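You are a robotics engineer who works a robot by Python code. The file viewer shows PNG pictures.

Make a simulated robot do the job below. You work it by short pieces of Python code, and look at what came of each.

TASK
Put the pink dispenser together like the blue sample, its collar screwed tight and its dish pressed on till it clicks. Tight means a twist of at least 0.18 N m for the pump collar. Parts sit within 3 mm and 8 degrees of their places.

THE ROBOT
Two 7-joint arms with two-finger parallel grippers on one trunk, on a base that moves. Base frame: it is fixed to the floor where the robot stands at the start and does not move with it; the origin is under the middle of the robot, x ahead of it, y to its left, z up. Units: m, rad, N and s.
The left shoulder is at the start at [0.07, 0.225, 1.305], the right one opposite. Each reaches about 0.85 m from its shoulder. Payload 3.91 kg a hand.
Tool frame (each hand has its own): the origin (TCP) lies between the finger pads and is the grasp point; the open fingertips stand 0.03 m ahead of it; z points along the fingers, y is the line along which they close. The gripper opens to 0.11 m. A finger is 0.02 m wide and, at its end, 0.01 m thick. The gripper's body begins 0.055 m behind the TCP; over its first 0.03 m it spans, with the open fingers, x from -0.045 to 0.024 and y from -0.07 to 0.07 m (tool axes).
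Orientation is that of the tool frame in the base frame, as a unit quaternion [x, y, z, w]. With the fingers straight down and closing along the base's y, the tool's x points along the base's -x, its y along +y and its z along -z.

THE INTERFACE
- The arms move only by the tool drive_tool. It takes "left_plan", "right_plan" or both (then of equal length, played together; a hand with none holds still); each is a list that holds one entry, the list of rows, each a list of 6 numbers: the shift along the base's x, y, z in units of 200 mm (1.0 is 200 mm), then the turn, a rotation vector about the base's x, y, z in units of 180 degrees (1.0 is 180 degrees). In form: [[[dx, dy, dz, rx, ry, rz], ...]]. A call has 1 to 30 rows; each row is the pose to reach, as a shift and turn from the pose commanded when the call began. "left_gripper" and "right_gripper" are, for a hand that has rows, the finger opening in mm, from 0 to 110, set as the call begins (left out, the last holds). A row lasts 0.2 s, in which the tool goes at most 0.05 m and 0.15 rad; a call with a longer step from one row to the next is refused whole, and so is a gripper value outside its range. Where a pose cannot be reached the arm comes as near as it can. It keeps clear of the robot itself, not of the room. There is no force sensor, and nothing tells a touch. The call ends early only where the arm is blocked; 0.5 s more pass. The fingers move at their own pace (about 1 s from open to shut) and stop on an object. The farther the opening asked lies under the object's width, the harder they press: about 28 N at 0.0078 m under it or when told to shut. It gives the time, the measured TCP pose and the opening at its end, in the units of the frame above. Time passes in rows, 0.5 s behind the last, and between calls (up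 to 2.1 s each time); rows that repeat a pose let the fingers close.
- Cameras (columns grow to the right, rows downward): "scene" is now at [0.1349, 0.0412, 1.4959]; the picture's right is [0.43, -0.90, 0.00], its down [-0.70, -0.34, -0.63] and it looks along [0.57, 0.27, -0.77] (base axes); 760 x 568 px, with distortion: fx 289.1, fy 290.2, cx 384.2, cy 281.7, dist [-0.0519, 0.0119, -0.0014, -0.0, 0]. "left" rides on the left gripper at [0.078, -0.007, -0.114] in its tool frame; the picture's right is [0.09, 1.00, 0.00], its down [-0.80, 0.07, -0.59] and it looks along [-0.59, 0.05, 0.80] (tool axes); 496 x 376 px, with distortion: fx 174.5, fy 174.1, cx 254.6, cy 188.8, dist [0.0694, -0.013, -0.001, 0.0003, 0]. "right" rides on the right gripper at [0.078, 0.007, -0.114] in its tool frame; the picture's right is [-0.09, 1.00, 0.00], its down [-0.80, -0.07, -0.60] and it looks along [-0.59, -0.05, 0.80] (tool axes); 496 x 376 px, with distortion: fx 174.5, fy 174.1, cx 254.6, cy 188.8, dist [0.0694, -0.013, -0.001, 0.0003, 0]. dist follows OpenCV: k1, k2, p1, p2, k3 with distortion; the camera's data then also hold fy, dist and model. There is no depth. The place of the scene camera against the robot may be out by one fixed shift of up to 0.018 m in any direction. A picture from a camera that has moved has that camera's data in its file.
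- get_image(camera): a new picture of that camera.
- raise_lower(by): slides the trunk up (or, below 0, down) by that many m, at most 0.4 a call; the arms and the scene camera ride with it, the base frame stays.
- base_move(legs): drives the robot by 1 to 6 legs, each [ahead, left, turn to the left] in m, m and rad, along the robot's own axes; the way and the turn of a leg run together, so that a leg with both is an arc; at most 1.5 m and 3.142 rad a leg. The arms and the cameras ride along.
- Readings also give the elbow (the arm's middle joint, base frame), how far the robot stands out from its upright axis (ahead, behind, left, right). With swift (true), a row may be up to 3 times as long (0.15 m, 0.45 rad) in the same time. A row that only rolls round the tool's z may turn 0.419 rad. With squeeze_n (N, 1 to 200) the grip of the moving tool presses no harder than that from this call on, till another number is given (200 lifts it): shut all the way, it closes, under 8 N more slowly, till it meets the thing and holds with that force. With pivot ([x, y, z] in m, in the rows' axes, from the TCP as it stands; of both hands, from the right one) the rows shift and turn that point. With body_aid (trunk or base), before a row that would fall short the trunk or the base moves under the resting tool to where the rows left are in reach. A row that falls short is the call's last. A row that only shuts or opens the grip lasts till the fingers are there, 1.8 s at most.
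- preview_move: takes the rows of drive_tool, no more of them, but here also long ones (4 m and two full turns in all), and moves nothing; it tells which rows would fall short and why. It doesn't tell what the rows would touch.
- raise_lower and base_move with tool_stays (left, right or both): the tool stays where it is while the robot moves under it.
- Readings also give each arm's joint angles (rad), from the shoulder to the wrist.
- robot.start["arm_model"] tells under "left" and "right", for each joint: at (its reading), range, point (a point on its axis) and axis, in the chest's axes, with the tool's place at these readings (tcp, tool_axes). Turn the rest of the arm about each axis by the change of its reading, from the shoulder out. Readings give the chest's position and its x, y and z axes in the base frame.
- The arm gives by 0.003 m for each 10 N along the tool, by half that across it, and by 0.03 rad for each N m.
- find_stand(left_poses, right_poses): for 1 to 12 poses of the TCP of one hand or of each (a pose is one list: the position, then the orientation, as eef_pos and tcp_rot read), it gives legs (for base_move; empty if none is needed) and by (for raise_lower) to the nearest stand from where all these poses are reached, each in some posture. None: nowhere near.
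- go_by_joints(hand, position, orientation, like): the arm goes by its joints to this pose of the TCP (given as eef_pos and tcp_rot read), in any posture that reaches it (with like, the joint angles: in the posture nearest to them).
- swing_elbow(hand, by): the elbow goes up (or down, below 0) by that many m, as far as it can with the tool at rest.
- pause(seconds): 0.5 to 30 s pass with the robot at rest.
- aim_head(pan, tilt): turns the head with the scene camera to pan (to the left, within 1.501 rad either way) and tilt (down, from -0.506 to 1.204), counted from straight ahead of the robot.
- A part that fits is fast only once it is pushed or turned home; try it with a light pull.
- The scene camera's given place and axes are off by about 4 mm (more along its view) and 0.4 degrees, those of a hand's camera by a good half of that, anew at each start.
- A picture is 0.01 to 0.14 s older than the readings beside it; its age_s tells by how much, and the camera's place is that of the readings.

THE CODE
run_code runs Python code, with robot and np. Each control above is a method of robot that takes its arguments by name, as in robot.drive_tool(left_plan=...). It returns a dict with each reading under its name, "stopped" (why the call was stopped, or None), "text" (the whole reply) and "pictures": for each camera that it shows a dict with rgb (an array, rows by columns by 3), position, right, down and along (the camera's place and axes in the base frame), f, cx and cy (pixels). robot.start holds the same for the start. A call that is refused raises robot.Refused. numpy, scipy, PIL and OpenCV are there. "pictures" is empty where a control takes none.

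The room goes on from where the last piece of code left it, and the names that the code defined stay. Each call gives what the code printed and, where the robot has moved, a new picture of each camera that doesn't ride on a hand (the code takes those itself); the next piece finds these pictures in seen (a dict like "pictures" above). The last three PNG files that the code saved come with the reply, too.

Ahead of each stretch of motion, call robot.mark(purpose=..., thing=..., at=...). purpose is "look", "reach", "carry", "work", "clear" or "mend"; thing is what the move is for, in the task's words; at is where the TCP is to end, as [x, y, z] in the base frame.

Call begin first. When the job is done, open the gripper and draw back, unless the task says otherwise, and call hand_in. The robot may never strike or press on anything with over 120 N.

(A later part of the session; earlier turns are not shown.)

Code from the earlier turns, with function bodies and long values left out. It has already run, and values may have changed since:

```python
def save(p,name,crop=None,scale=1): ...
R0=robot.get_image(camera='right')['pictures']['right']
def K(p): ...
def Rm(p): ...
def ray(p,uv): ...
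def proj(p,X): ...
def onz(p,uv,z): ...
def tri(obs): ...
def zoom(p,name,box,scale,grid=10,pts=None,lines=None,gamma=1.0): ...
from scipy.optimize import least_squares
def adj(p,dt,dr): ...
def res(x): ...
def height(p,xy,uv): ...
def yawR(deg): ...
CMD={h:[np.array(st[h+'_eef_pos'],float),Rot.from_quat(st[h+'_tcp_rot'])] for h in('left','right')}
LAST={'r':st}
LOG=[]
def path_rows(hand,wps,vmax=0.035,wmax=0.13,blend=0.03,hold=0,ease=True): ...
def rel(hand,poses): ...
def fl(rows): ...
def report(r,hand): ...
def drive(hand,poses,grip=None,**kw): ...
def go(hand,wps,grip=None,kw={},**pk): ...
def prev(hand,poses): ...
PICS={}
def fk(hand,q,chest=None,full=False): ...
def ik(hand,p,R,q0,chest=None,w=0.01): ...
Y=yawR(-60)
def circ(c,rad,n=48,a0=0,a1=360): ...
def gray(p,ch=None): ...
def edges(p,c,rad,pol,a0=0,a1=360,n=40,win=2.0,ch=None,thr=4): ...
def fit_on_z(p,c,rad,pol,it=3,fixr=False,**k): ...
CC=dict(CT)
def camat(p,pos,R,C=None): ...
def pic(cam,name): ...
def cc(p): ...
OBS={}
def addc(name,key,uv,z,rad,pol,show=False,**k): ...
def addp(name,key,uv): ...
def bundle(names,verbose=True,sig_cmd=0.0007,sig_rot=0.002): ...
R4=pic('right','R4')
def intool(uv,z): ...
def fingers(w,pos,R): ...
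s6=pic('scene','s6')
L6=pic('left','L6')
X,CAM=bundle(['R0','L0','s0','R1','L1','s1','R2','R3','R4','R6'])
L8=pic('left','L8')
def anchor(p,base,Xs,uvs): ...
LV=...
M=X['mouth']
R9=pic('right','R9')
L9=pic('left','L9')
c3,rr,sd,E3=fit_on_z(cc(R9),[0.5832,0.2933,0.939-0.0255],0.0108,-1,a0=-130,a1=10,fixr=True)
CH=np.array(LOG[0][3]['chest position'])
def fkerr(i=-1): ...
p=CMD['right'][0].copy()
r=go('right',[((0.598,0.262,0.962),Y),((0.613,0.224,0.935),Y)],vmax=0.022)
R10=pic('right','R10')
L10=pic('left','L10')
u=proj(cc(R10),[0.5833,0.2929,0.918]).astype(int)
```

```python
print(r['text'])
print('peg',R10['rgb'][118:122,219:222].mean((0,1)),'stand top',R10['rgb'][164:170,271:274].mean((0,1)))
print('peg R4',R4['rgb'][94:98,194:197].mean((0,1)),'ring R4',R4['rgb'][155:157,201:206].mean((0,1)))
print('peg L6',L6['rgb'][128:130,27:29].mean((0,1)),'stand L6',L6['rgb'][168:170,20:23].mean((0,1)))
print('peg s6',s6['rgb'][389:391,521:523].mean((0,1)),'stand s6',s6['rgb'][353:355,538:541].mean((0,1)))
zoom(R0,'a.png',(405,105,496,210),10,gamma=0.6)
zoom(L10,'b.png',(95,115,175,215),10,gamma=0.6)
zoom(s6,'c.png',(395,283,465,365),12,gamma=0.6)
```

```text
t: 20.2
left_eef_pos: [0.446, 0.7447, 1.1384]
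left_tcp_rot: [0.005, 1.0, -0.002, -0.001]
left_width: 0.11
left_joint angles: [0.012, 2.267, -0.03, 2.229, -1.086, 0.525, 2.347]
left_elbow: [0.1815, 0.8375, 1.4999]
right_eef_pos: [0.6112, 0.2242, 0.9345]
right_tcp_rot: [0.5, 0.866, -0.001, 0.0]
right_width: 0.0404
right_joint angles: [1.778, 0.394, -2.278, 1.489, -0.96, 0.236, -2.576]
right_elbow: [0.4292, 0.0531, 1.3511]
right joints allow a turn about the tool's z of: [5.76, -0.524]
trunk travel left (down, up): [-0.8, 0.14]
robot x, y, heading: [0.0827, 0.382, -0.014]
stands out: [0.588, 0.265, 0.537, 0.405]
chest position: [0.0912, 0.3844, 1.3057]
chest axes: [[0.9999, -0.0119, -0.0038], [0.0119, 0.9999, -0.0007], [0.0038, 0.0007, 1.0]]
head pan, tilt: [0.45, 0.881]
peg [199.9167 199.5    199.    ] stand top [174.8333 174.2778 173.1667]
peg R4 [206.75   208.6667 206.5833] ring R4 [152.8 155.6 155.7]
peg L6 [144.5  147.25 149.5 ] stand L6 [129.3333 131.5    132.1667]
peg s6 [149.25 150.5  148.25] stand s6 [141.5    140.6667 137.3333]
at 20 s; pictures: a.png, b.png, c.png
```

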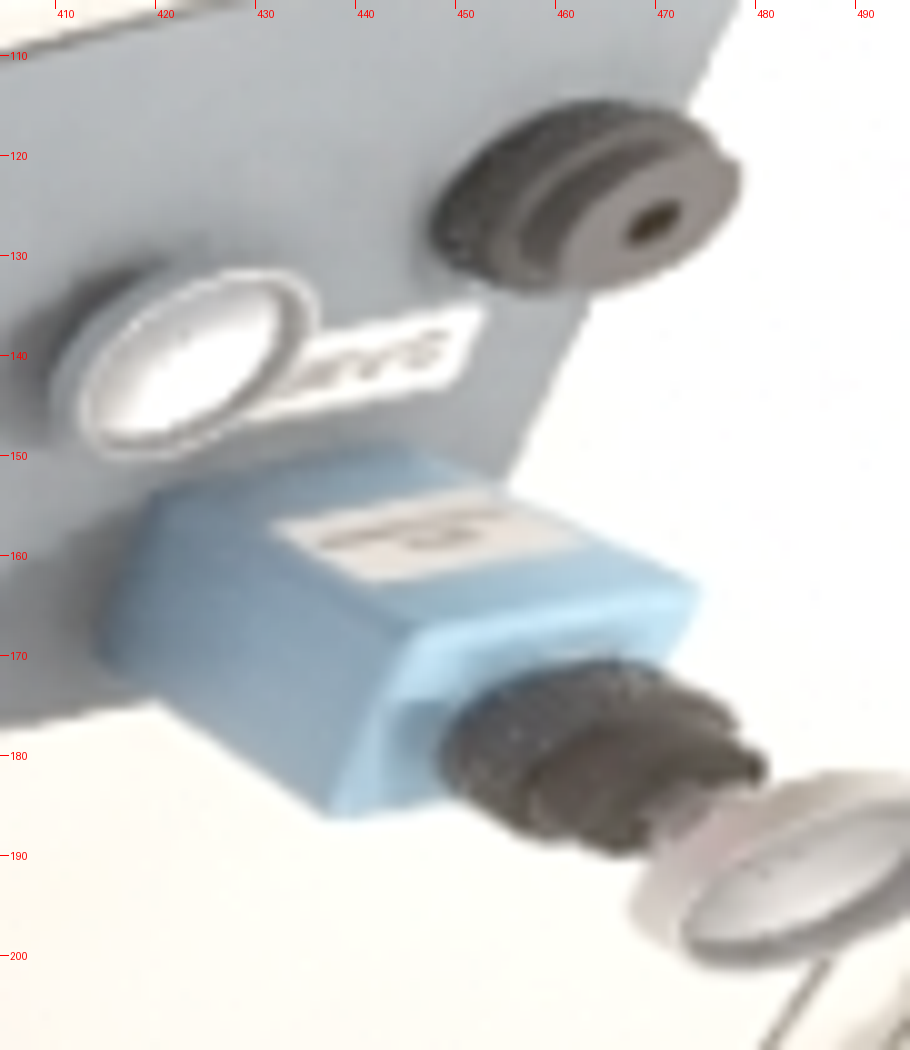

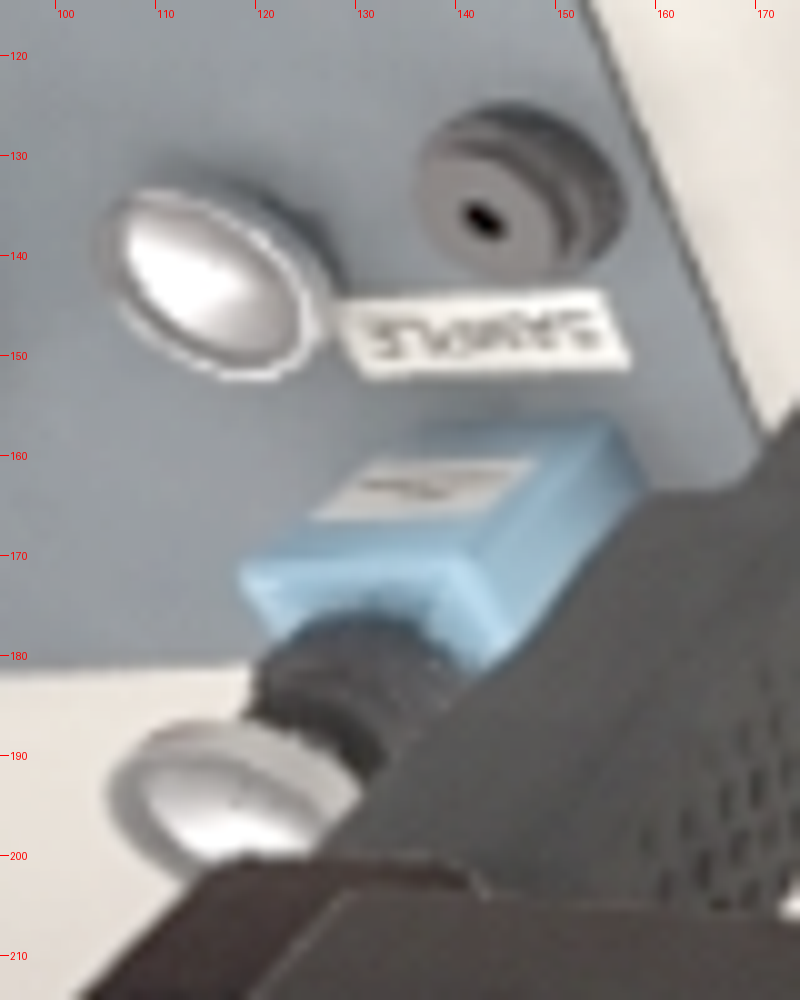

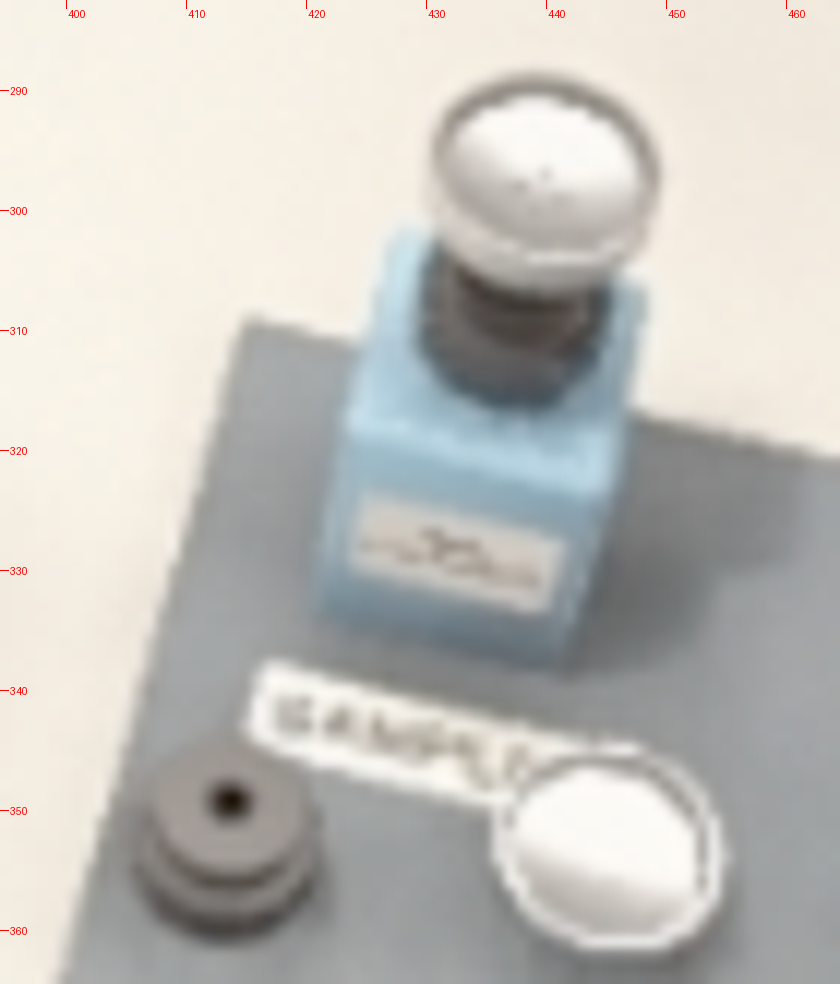

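```python
addp('s0','sdish',(324.4,228.8)); addp('s1','sdish',(439.7,296.6)); addp('R1','sdish',(296.0,171.4)); addp('R0','sdish',(486.5,193.0))
addp('L1','collar',(142.7+0.9,136.3+0.6)); addp('L1','dish',(115.3+0.9,142.8+0.6))
E=addc('R10','ptop2',(264.4,56.5),0.918,0.0078,+1)
addp('R10','peg',(220.0,119.9)); addp('R10','mat_fr',(184.6,194.0))
X,CAM=bundle(['R0','L0','s0','R1','L1','s1','R2','R3','R4','R6','R10'])
D=X['sdish']
zoom(CAM['R0'],'a.png',(405,135,496,210),12,gamma=0.6,lines=[proj(CAM['R0'],circ([D[0],D[1],z],rr)) for z,rr in((D[2],0.0235),(D[2]-0.008,0.0235),(0.921,0.0165),(0.908,0.020),(0.890,0.020))])
C_=X['collar']; D2=X['dish']
zoom(CAM['R0'],'b.png',(405,100,496,160),12,gamma=0.6,lines=[proj(CAM['R0'],circ([C_[0],C_[1],z],rr)) for z,rr in((C_[2],0.0165),(0.819,0.020),(0.801,0.020))]+[proj(CAM['R0'],circ([D2[0],D2[1],z],rr)) for z,rr in((D2[2],0.0235),(D2[2]-0.008,0.0235))])
```

```text
R10 ptop2 [264.42  57.06] r 7.46 sd 0.08 40
cost 35.165196304510175 216
R0 [ 2.8 -5.3  0.9] [-0.9 -0.5  0.6]
L0 [ 0.7 -2.7 -0.4] [-2.3  1.6  2.7]
s0 [  1.1 -14.7   0. ] [3.6 1.5 0.8]
R1 [ 0.4 -3.7  1.6] [ 0.8 -3.  -0.7]
L1 [-3.2 -2.7  3.5] [6.8 0.5 9.1]
s1 [  4.6 -10.7  -2.7] [2.6 3.7 0.3]
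R2 [ 1.6  1.8 -0.2] [ 2.  -2.3 -0.4]
R3 [-0.2  0.1 -0.3] [-0.1  0.  -0.5]
R4 [-0.4 -0.3  0.3] [-1.4  0.3 -1.5]
R6 [ 0.3 -0.2  0.2] [-1.1 -1.   0.7]
R10 [-1.  -0.3 -0.1] [ 0.1  1.6 -0.7]
mouth [0.5837 0.2931 0.9042] [0.5 0.4 1.2]
ptop [0.6475 0.2107 0.9095] [0.6 0.8 1.4]
peg [0.5652 0.2142 0.8103] [0.5 0.7 1.6]
stem [0.5977 0.1321 0.844 ] [0.5 1.1 1.5]
mat_fl [0.4816 0.5011 0.8009] [1.  1.3 1.7]
mat_fr [0.5475 0.064  0.8013] [0.6 1.4 1.7]
mat_br [0.7458 0.0941 0.8011] [1.1 1.4 1.8]
collar [0.546  0.4842 0.8325] [0.8 1.1 1.7]
dish [0.5722 0.4099 0.8259] [0.7 0.8 1.7]
mat_bl [0.6801 0.5315 0.8011] [1.3 1.5 1.8]
stand [0.6478 0.2103 0.8679] [1.  1.2 1.8]
sdish [0.6387 0.464  0.9501] [1.  1.1 1.4]
at 20 s; pictures: a.png, b.png
```

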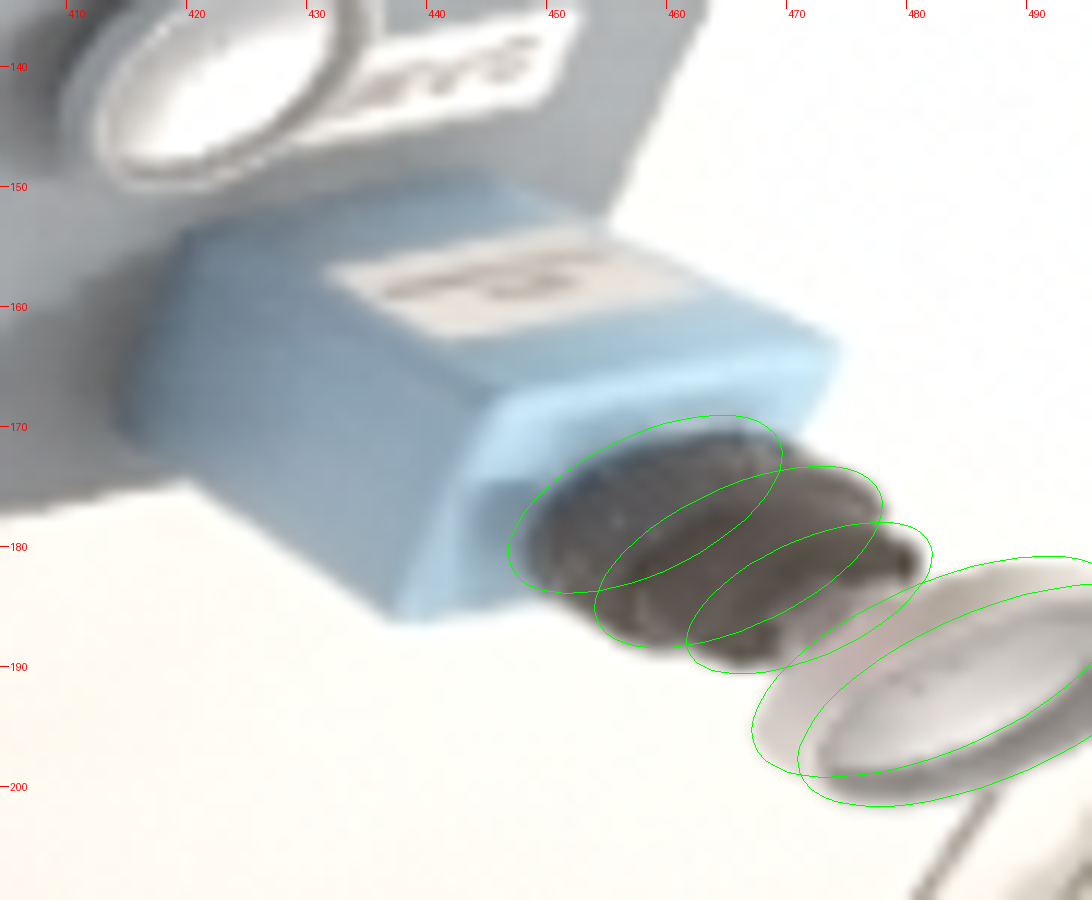

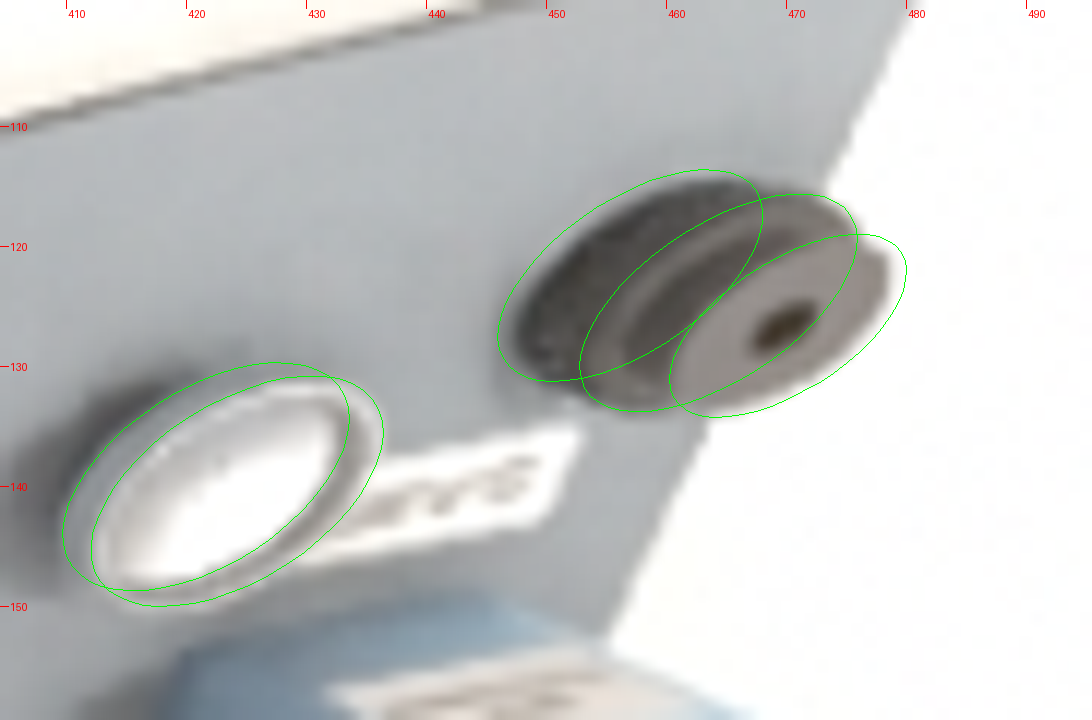

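```python
r=go('right',[((0.5985,0.140,0.908),Y),((0.5982,0.1323,0.885),Y)],grip=28,vmax=0.025)
R11=pic('right','R11'); s11=pic('scene','s11')
save(R11,'a.png',(120,0,400,220),4.5)
zoom(R11,'b.png',(225,120,285,180),16,gamma=0.8)
```

```text
right t 22.0 stopped None pos [0.5971 0.1337 0.8838] err mm [-1.1  1.4 -1.2] rot err deg [-0.3   0.17 -0.  ] w 0.0282 
  q [1.726, 0.565, -2.389, 1.484, -0.85, 0.185, -2.744] trunk [-0.8, 0.14]
at 22 s; pictures: scene, a.png, b.png
```

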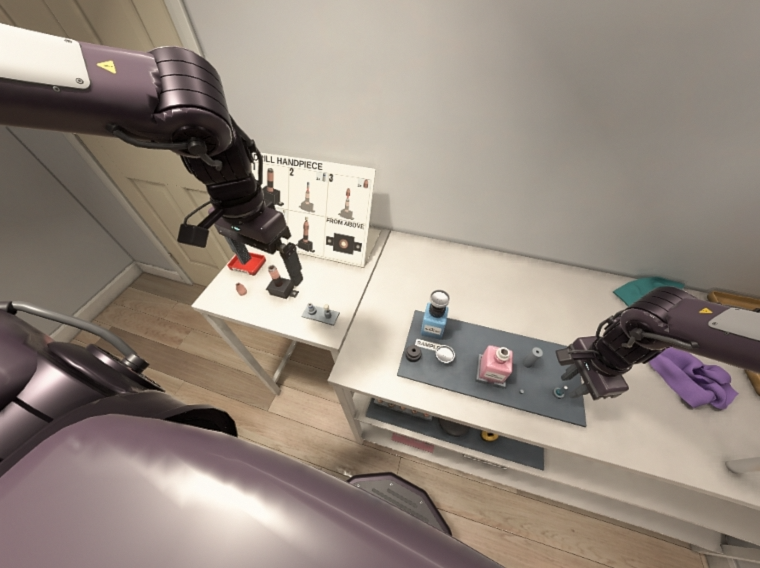

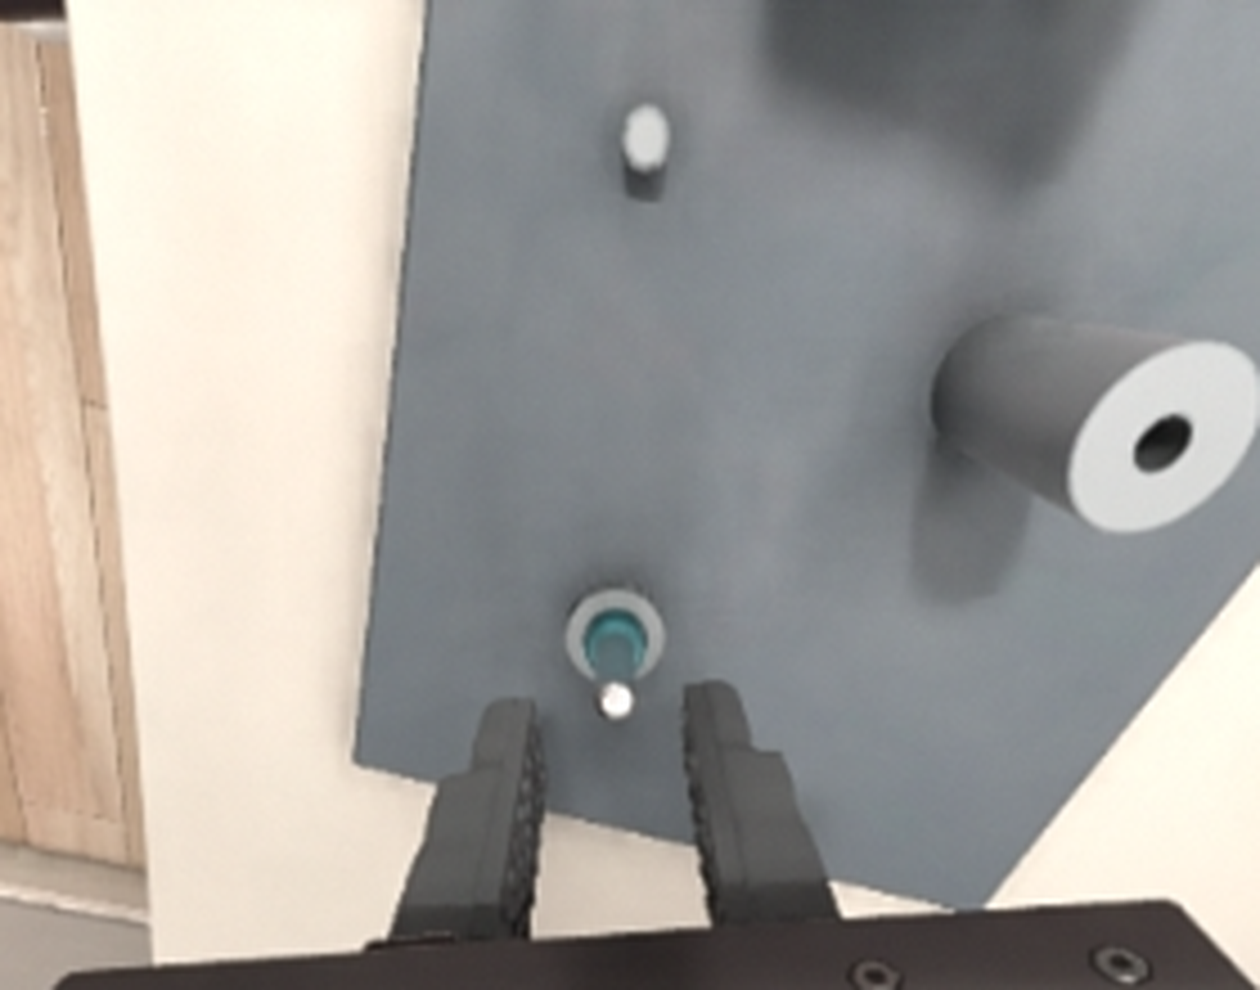

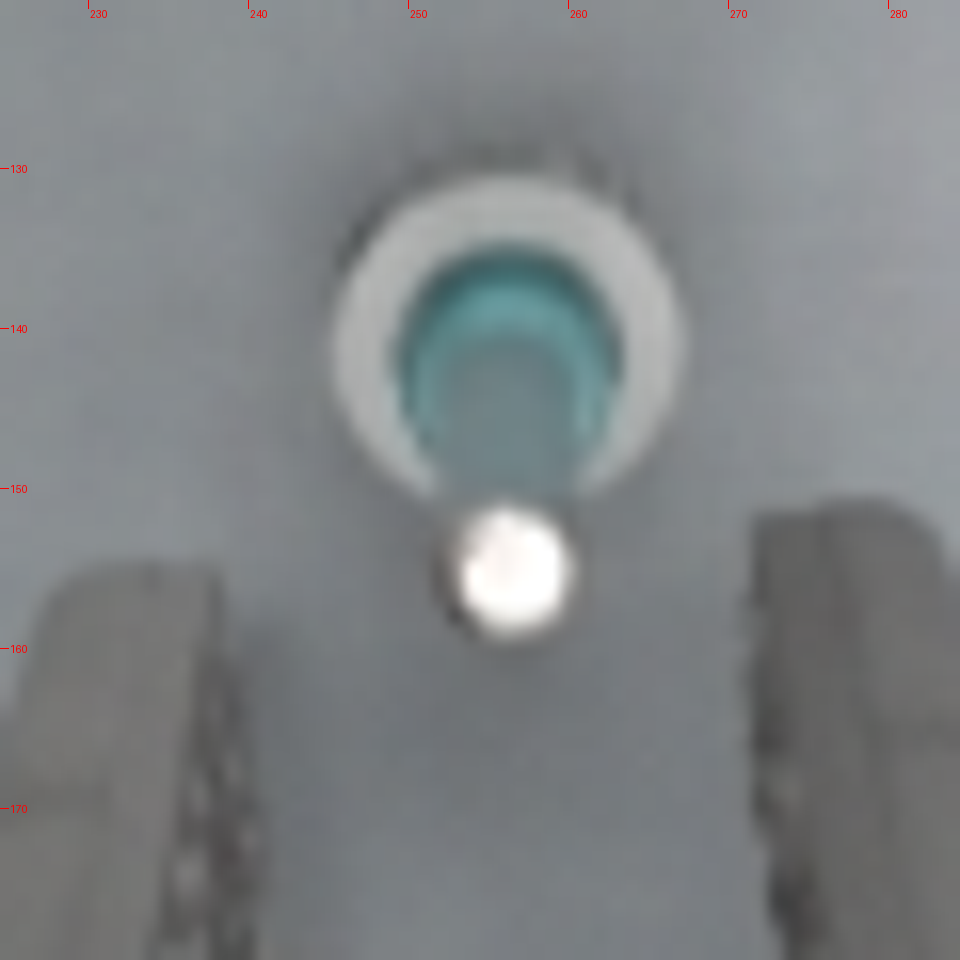

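```python
addp('R11','stem',(256.0,155.1))
addc('R11','peg',(263.3,30),0.8103,0.0044,-1,win=1.5)
addc('R11','stand',(378.5,97.8),0.868,0.0035,+1)
addp('R11','mat_fr',(198.3,169.0))
addc('R11','ring',(256.2,141.2),0.807,0.0118,-1,a0=-20,a1=260,win=1.5)
addc('R4','ring',(204.0,161.5),0.807,0.0118,-1,a0=-20,a1=260,win=1.5)
addc('R3','ring',(210.2,155.0),0.807,0.0118,-1,a0=-20,a1=260,win=1.5)
addp('s1','ring',(558.9,391.4)); addp('s0','ring',(422.3,308.6)); addp('R0','ring',(302.3,158.0))
NM=['R0','L0','s0','R1','L1','s1','R2','R3','R4','R6','R10','R11']
X,CAM=bundle(NM)
p=cc(R11); d=CAM['R11']['position']-p['position']
print('stem',onz(p,OBS['stem']['R11'],X['stem'][2]-d[2]),'ring',onz(p,OBS['ring']['R11'],X['ring'][2]-d[2]))
c,rr,sd,E=fit_on_z(p,[0.598,0.132,0.811],0.007,+1,a0=10,a1=230,win=1.5,ch=[1,0,0]); print('head',c,rr,sd)
```

```text
R11 peg [263.11  30.27] r 3.84 sd 0.2 40
R11 stand [377.82  98.31] r 3.6 sd 0.07 40
R11 ring [256.21 141.57] r 12.29 sd 0.1 40
R4 ring [204.56 161.76] r 12.22 sd 0.19 37
R3 ring [210.43 154.97] r 12.03 sd 0.25 37
cost 38.33532384216562 242
R0 [ 3.5 -4.3  0.3] [-0.7 -0.6  0.8]
L0 [ 1.4 -2.6 -0.8] [-2.2  1.4  2.8]
s0 [  2.5 -13.7  -1.4] [3.9 1.5 0.9]
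R1 [ 0.7 -3.8  1.1] [ 1.3 -3.3 -0.6]
L1 [-2.6 -3.5  3.3] [7.1 0.3 8.9]
s1 [  5.7 -11.   -3.8] [3.2 3.8 0.5]
R2 [ 1.6  1.9 -0.2] [ 2.5 -2.3 -0.4]
R3 [-0.3  0.4 -0.3] [ 0.3  0.  -0.5]
R4 [-0.5 -0.   0.3] [-0.9  0.4 -1.5]
R6 [ 0.4 -0.1  0.1] [-0.7 -1.2  0.8]
R10 [-0.9 -0.1 -0.2] [ 0.6  1.5 -0.7]
R11 [-0.  -1.1  0.4] [-1.8  0.3 -0.4]
mouth [0.5837 0.2934 0.9047] [0.4 0.4 1. ]
ptop [0.6473 0.2114 0.9101] [0.6 0.7 1.2]
peg [0.5653 0.2148 0.8112] [0.4 0.5 1.3]
stem [0.5977 0.1329 0.8446] [0.5 0.9 1.2]
mat_fl [0.4819 0.501  0.8016] [0.9 1.2 1.4]
mat_fr [0.5477 0.0651 0.802 ] [0.5 1.1 1.4]
mat_br [0.7453 0.0951 0.8019] [1.  1.1 1.4]
collar [0.5462 0.4842 0.8331] [0.8 1.1 1.4]
dish [0.5723 0.41   0.8266] [0.7 0.8 1.4]
mat_bl [0.68   0.5313 0.8019] [1.3 1.4 1.5]
stand [0.647  0.2115 0.869 ] [0.7 0.6 1.1]
sdish [0.6385 0.4639 0.9505] [1.  1.1 1.2]
ring [0.5978 0.1331 0.8113] [0.5 0.9 1.4]
stem [0.5976 0.1343 0.8443] ring [0.5979 0.1346 0.811 ]
head [0.5982 0.1342 0.811 ] 0.008018604572620788 0.00010990516258572541
at 22 s; pictures: none, as the robot has not moved
```

```python
pg=np.array([0.5977,0.1343,0.8612])
r=go('right',[((pg[0],pg[1],0.875),Y),(pg,Y)],vmax=0.012)
R12=pic('right','R12')
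r=drive('right',[(pg,Y)],grip=0,squeeze_n=15)
R13=pic('right','R13')
zoom(R12,'a.png',(225,130,285,190),16,gamma=0.8)
zoom(R13,'b.png',(225,130,285,190),16,gamma=0.8)
print(fkerr())
```

```text
right t 23.0 stopped None pos [0.5975 0.1341 0.8601] err mm [-0.2 -0.2 -1.1] rot err deg [-0.3   0.17 -0.  ] w 0.0282 
  q [1.663, 0.538, -2.393, 1.431, -0.813, 0.173, -2.747] trunk [-0.8, 0.14]
right t 24.6 stopped None pos [0.5975 0.1344 0.8605] err mm [-0.2  0.1 -0.7] rot err deg [-0.16 -0.04 -0.  ] w 0.0077 
  q [1.663, 0.541, -2.393, 1.436, -0.81, 0.168, -2.747] trunk [-0.8, 0.14]
(array([-3.9, -0.3, -2.9]), array([-0.2 , -0.15, -0.  ]))
at 25 s; pictures: scene, a.png, b.png
```

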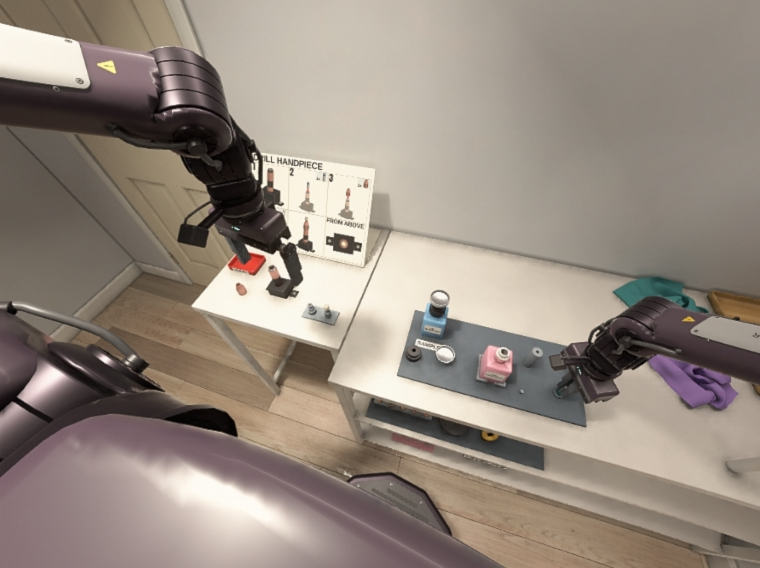

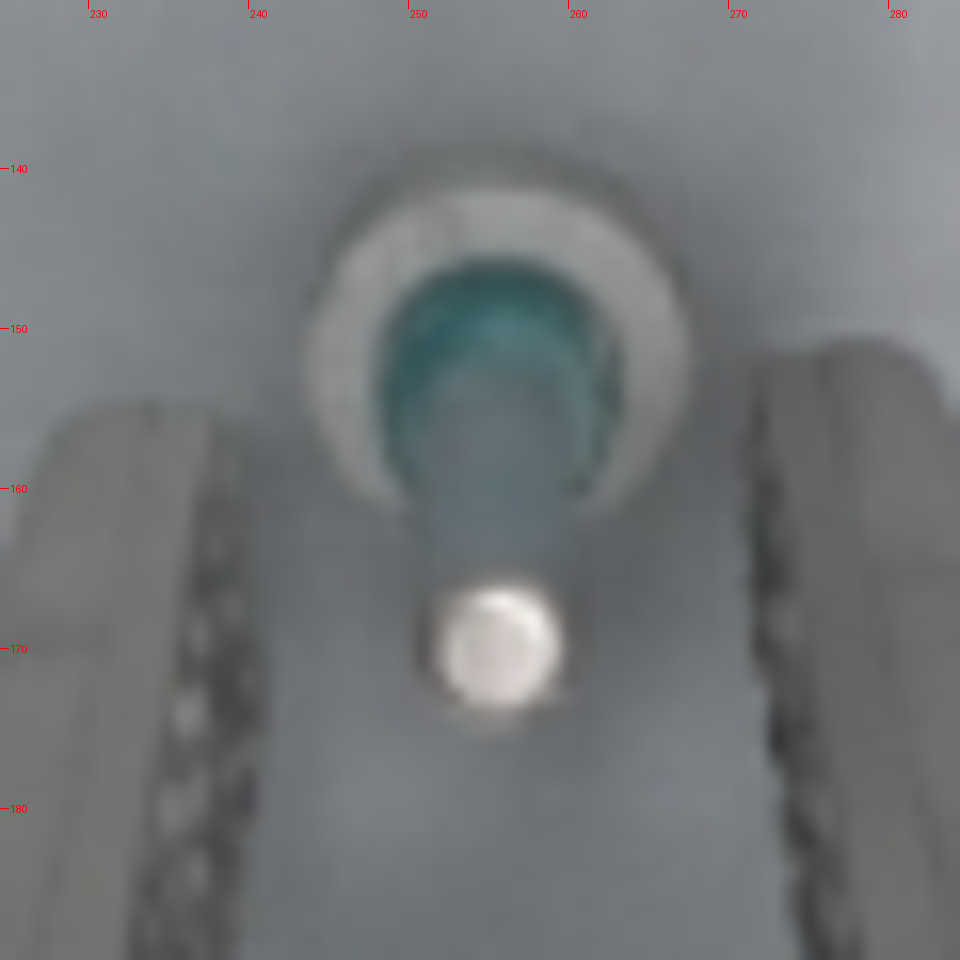

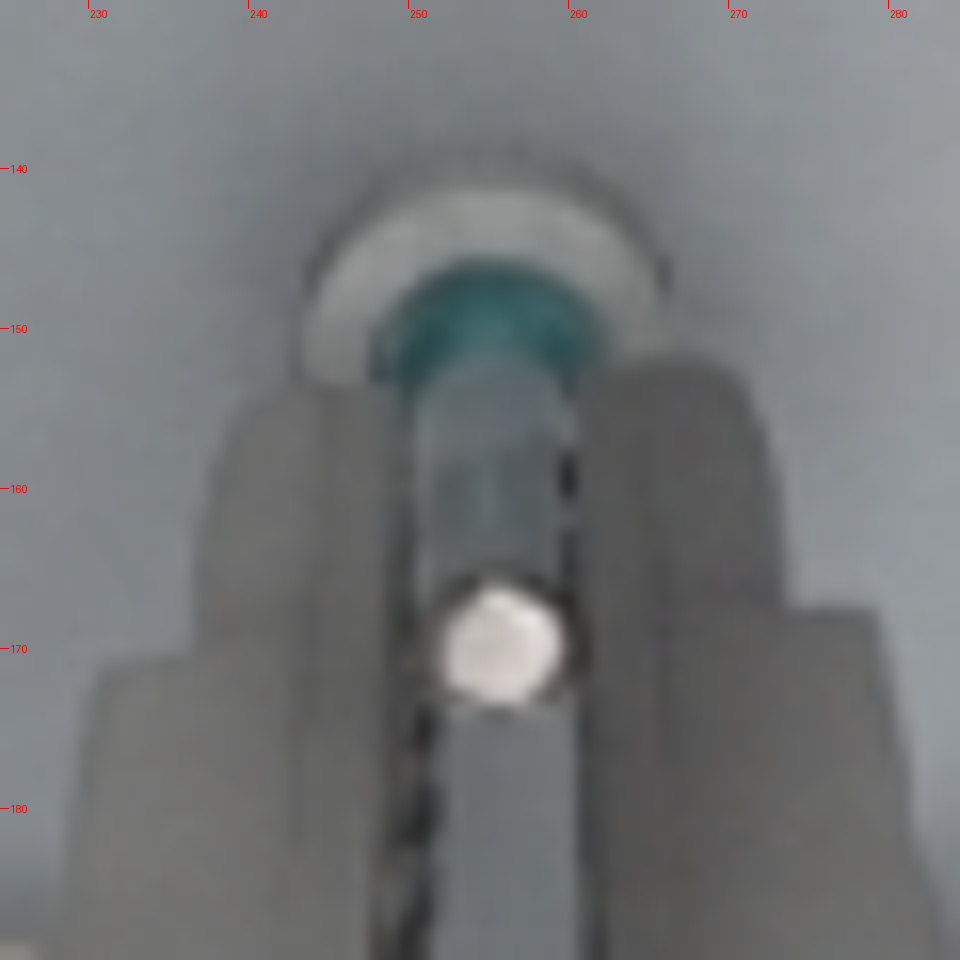

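```python
robot.mark(purpose='carry',thing='piston',at=[0.5833,0.2933,0.953])
r=go('right',[((pg[0],pg[1],0.915),Y),((0.588,0.235,1.0),Y),((0.5833,0.2933,0.997),Y),((0.5833,0.2933,0.985),Y)],vmax=0.027,blend=0.03)
R14=pic('right','R14'); s14=pic('scene','s14'); L14=pic('left','L14')
zoom(R14,'a.png',(225,120,285,180),16,gamma=1.0)
zoom(s14,'b.png',(480,325,530,375),18,gamma=0.8)
zoom(L14,'c.png',(0,140,50,180),22,gamma=0.8)
```

```text
right t 27.5 stopped None pos [0.5811 0.2976 0.9865] err mm [-2.2  4.3  1.5] rot err deg [-0.26  0.02 -0.  ] w 0.0077 
  q [1.831, 0.326, -2.107, 1.6, -1.115, 0.229, -2.414] trunk [-0.8, 0.14]
at 27 s; pictures: scene, a.png, b.png, c.png
```

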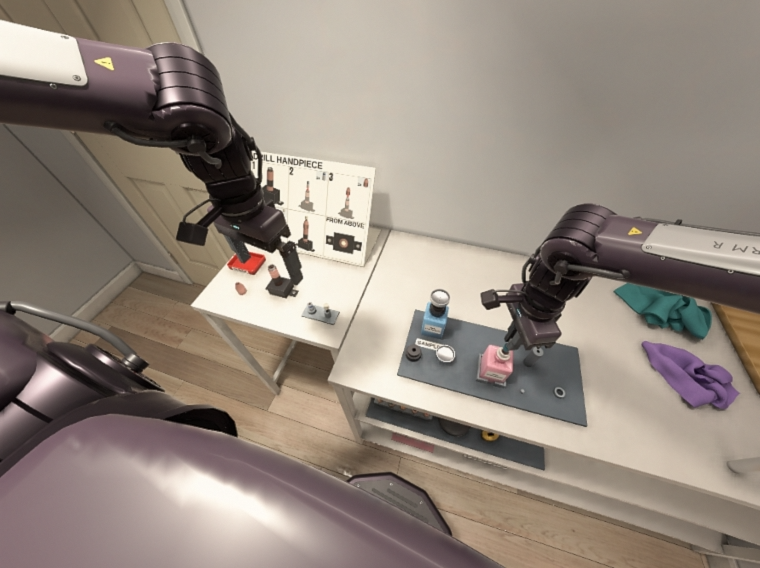

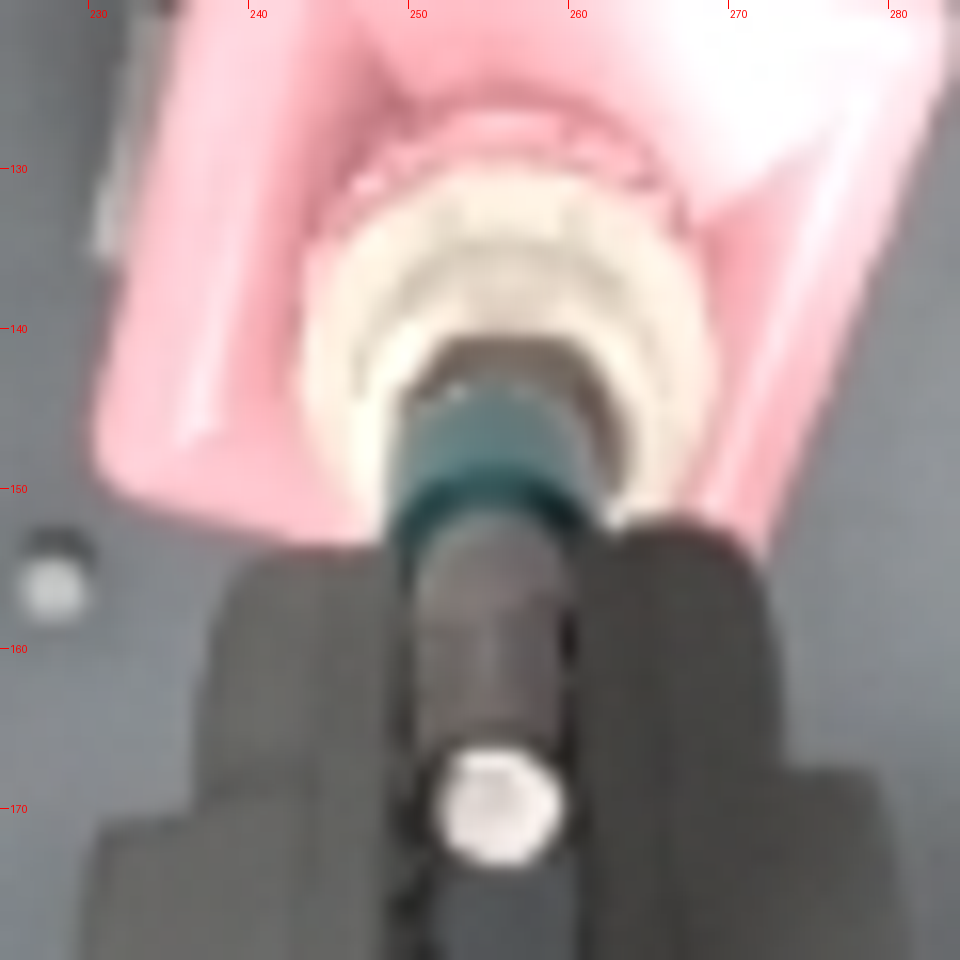

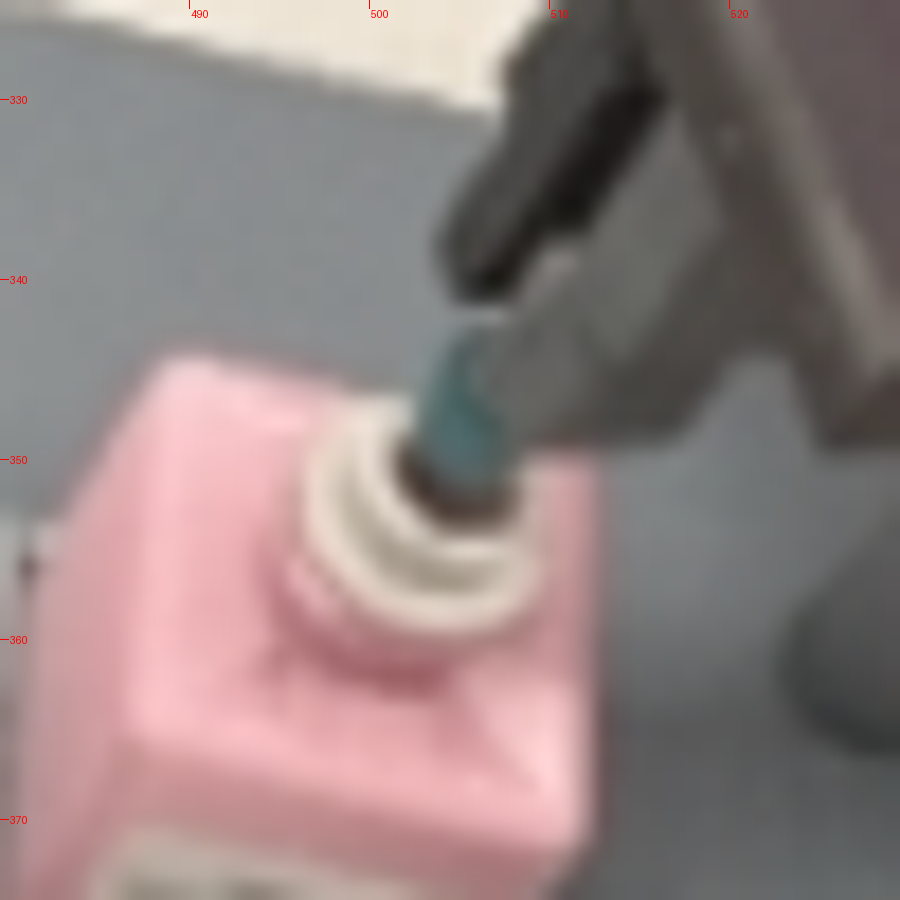

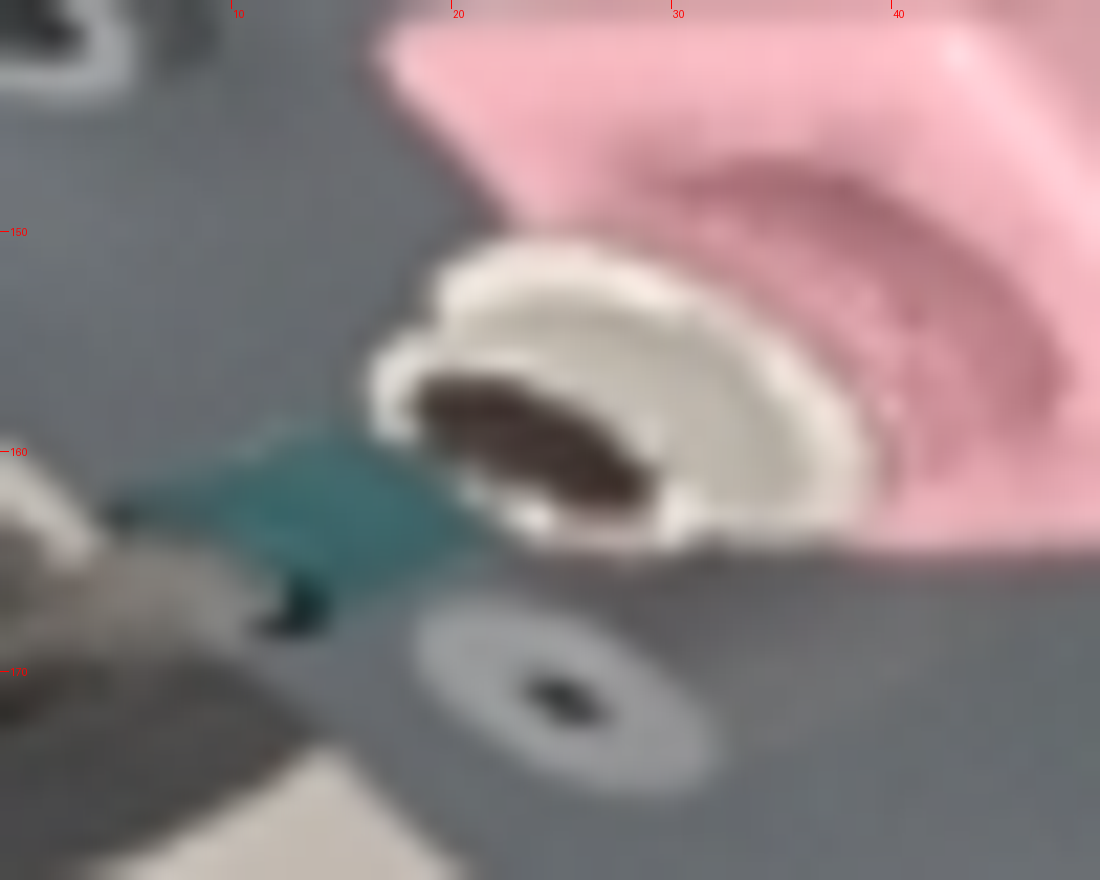

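```python
p=cc(R14); T=CMD['right'][0]
c,rr,sd,E=fit_on_z(p,onz(p,(256.4,147.6),0.9185),0.0075,+1,a0=0,a1=185,fixr=True,win=1.5); print('bore',c,sd,Y.inv().apply(c-T))
cf,rr,sd,Ef=fit_on_z(p,onz(p,(256.2,142.4),0.906),0.0143,-1,a0=-10,a1=250,win=1.5,ch=[0,1,0]); print('flange',cf,rr,sd,Y.inv().apply(cf-T))
print('stem top',intool((255.7,169.9),0.017))
for z in (0.056,0.059): print('head bottom near edge',intool((255.0,143.3),z),'left,right',intool((248.8,150.3),z-0.002),intool((261.3,149.5),z-0.002))
print('head top near edge',intool((255,148.6),0.046))
LV['rgb']=L14['rgb']
zoom(R14,'a.png',(235,122,277,165),22,gamma=1.0,pts=np.r_[E,Ef],lines=[proj(CC,circ([0,-0.0003,z],0.0067)) for z in(0.059,0.046)])
```

```text
bore [0.5845 0.2931 0.9185] 0.0003727180110934576 [-0.0008  0.001   0.0665]
flange [0.5847 0.2923 0.906 ] 0.01473766352773913 0.00044809256968596076 [-0.0015  0.0007  0.079 ]
stem top [-0.0003 -0.0001  0.017 ]
head bottom near edge [0.0075 0.     0.056 ] left,right [ 0.0016 -0.0068  0.054 ] [0.0013 0.0059 0.054 ]
head bottom near edge [ 0.0063 -0.0001  0.059 ] left,right [ 0.0002 -0.007   0.057 ] [-0.      0.0059  0.057 ]
head top near edge [ 0.0063 -0.0001  0.046 ]
at 27 s; pictures: a.png
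```

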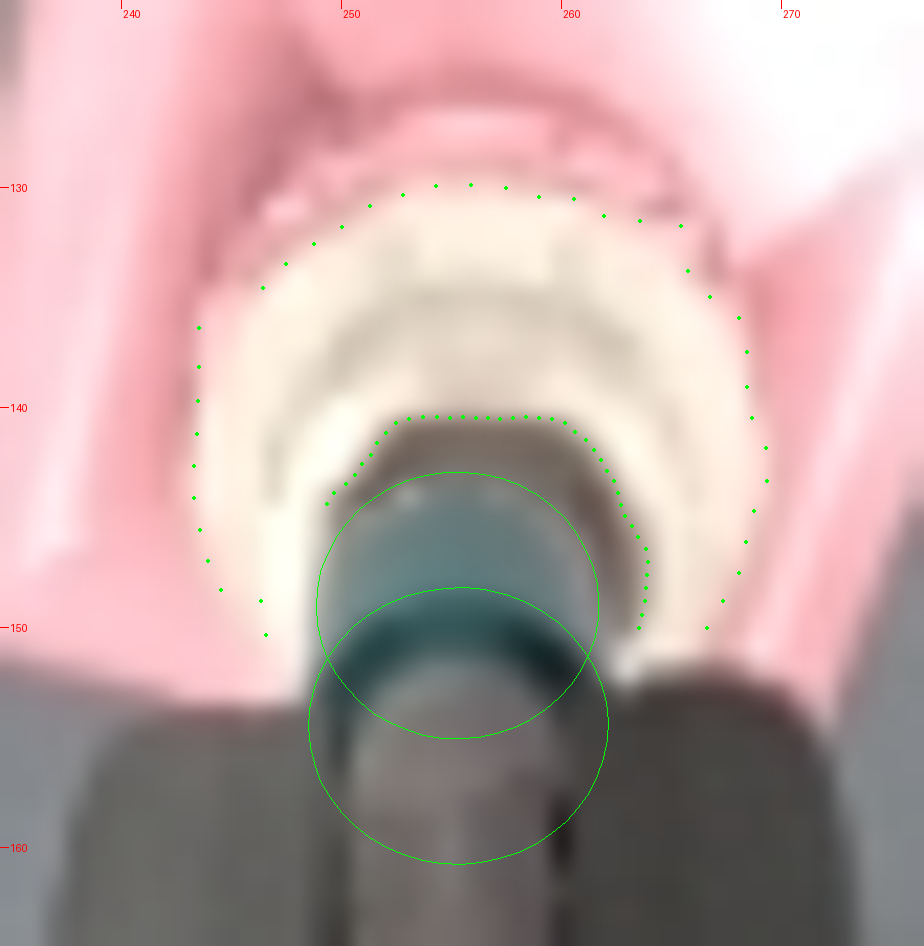

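```python
r=go('right',[((0.5846,0.2932,0.9825),Y),((0.5846,0.2932,0.971),Y)],vmax=0.004,blend=0.001)
R15=pic('right','R15'); L15=pic('left','L15')
zoom(R15,'a.png',(225,120,285,180),16,gamma=1.0)
zoom(L15,'c.png',(0,140,50,180),22,gamma=0.8); print(fkerr())
```

```text
right t 28.9 stopped None pos [0.5838 0.296  0.9702] err mm [-0.8  2.8 -0.8] rot err deg [-0.26  0.02 -0.  ] w 0.0077 
  q [1.801, 0.318, -2.124, 1.576, -1.093, 0.211, -2.428] trunk [-0.8, 0.14]
(array([-4.1, -0.2,  0.2]), array([-0.23, -0.2 , -0.01]))
at 29 s; pictures: scene, a.png, c.png
```

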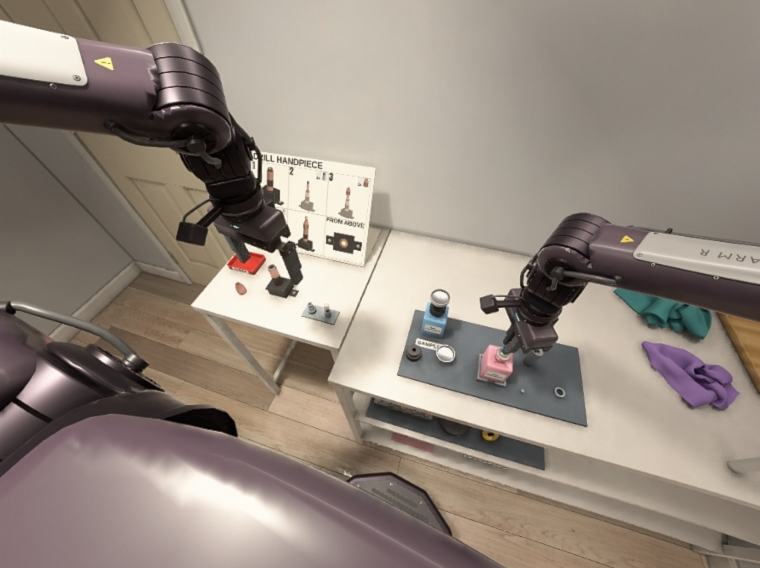

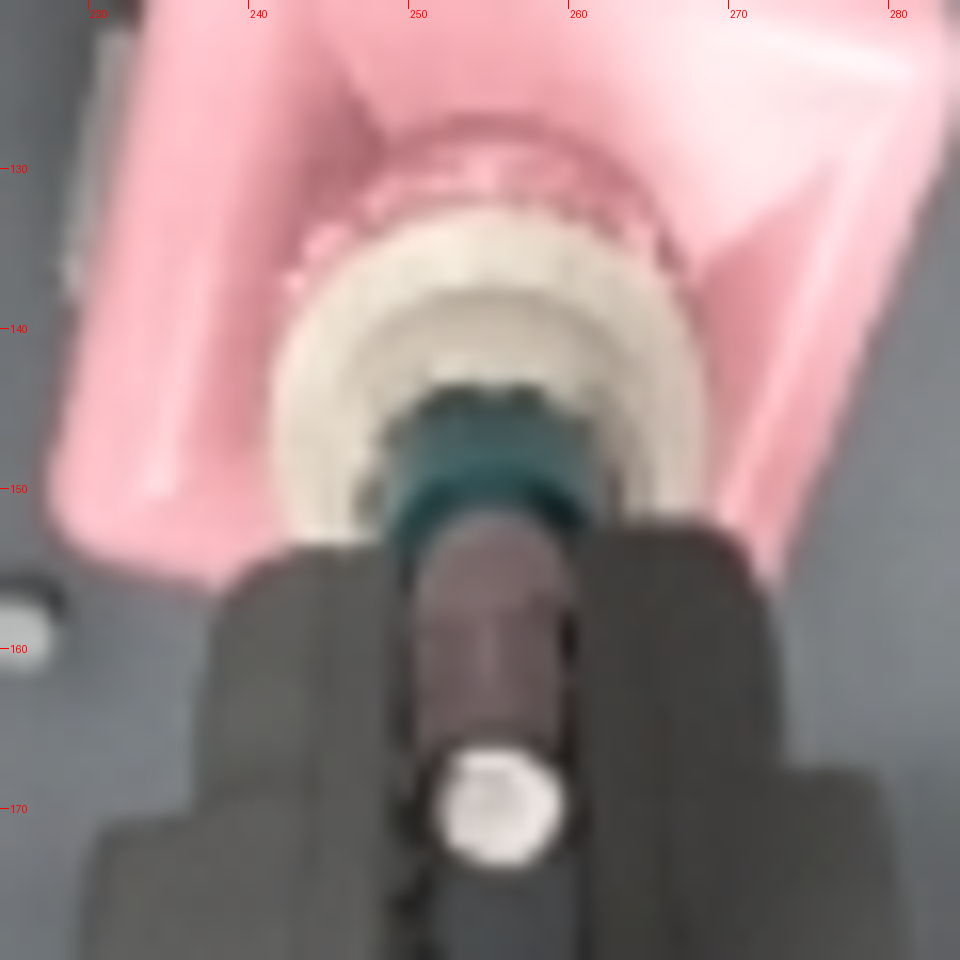

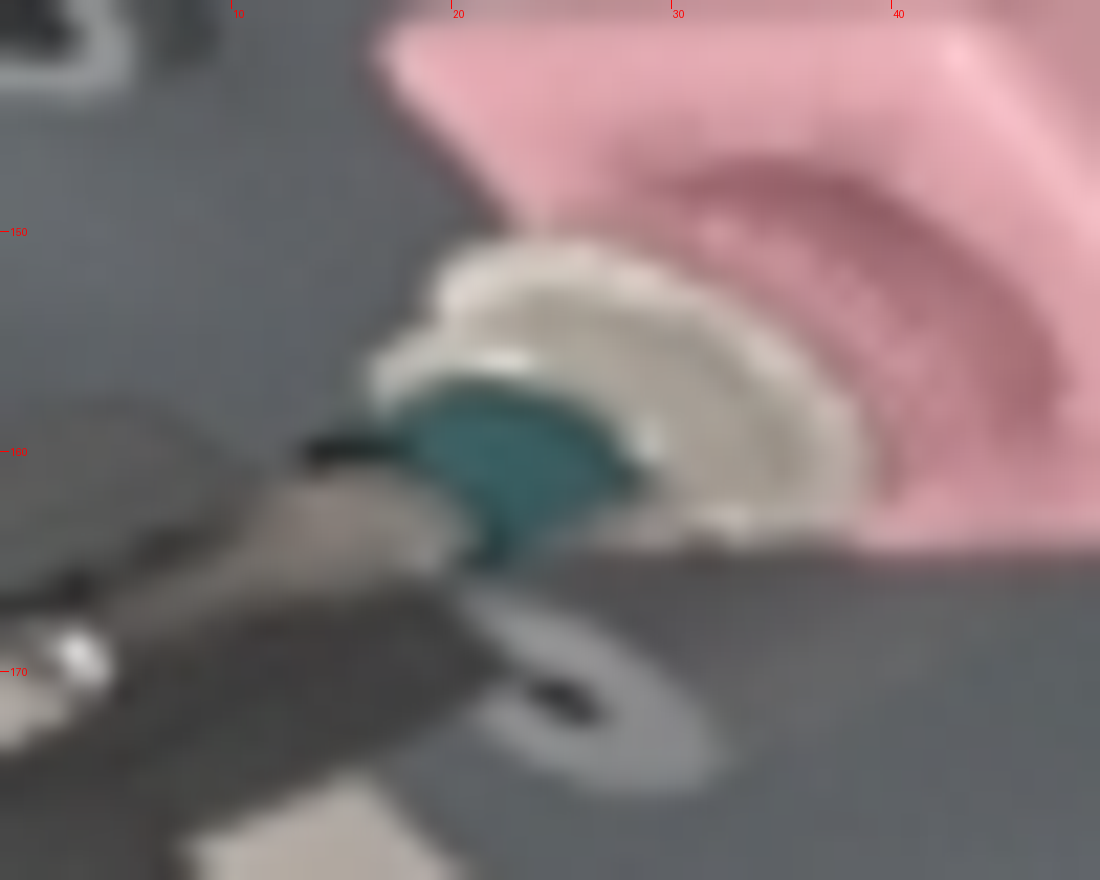

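```python
r=go('right',[((0.5846,0.2932,0.9505),Y)],vmax=0.006)
R16=pic('right','R16'); L16=pic('left','L16')
zoom(R16,'a.png',(225,120,285,180),16,gamma=1.0)
zoom(L16,'c.png',(0,140,50,180),22,gamma=0.8); print(fkerr())
```

```text
right t 30.1 stopped None pos [0.5835 0.2956 0.9522] err mm [-1.1  2.4  1.7] rot err deg [-0.26  0.02 -0.  ] w 0.0077 
  q [1.763, 0.304, -2.14, 1.548, -1.066, 0.187, -2.435] trunk [-0.8, 0.14]
(array([-2.9,  0.2,  2. ]), array([-0.24, -0.34, -0.07]))
at 30 s; pictures: scene, a.png, c.png
```

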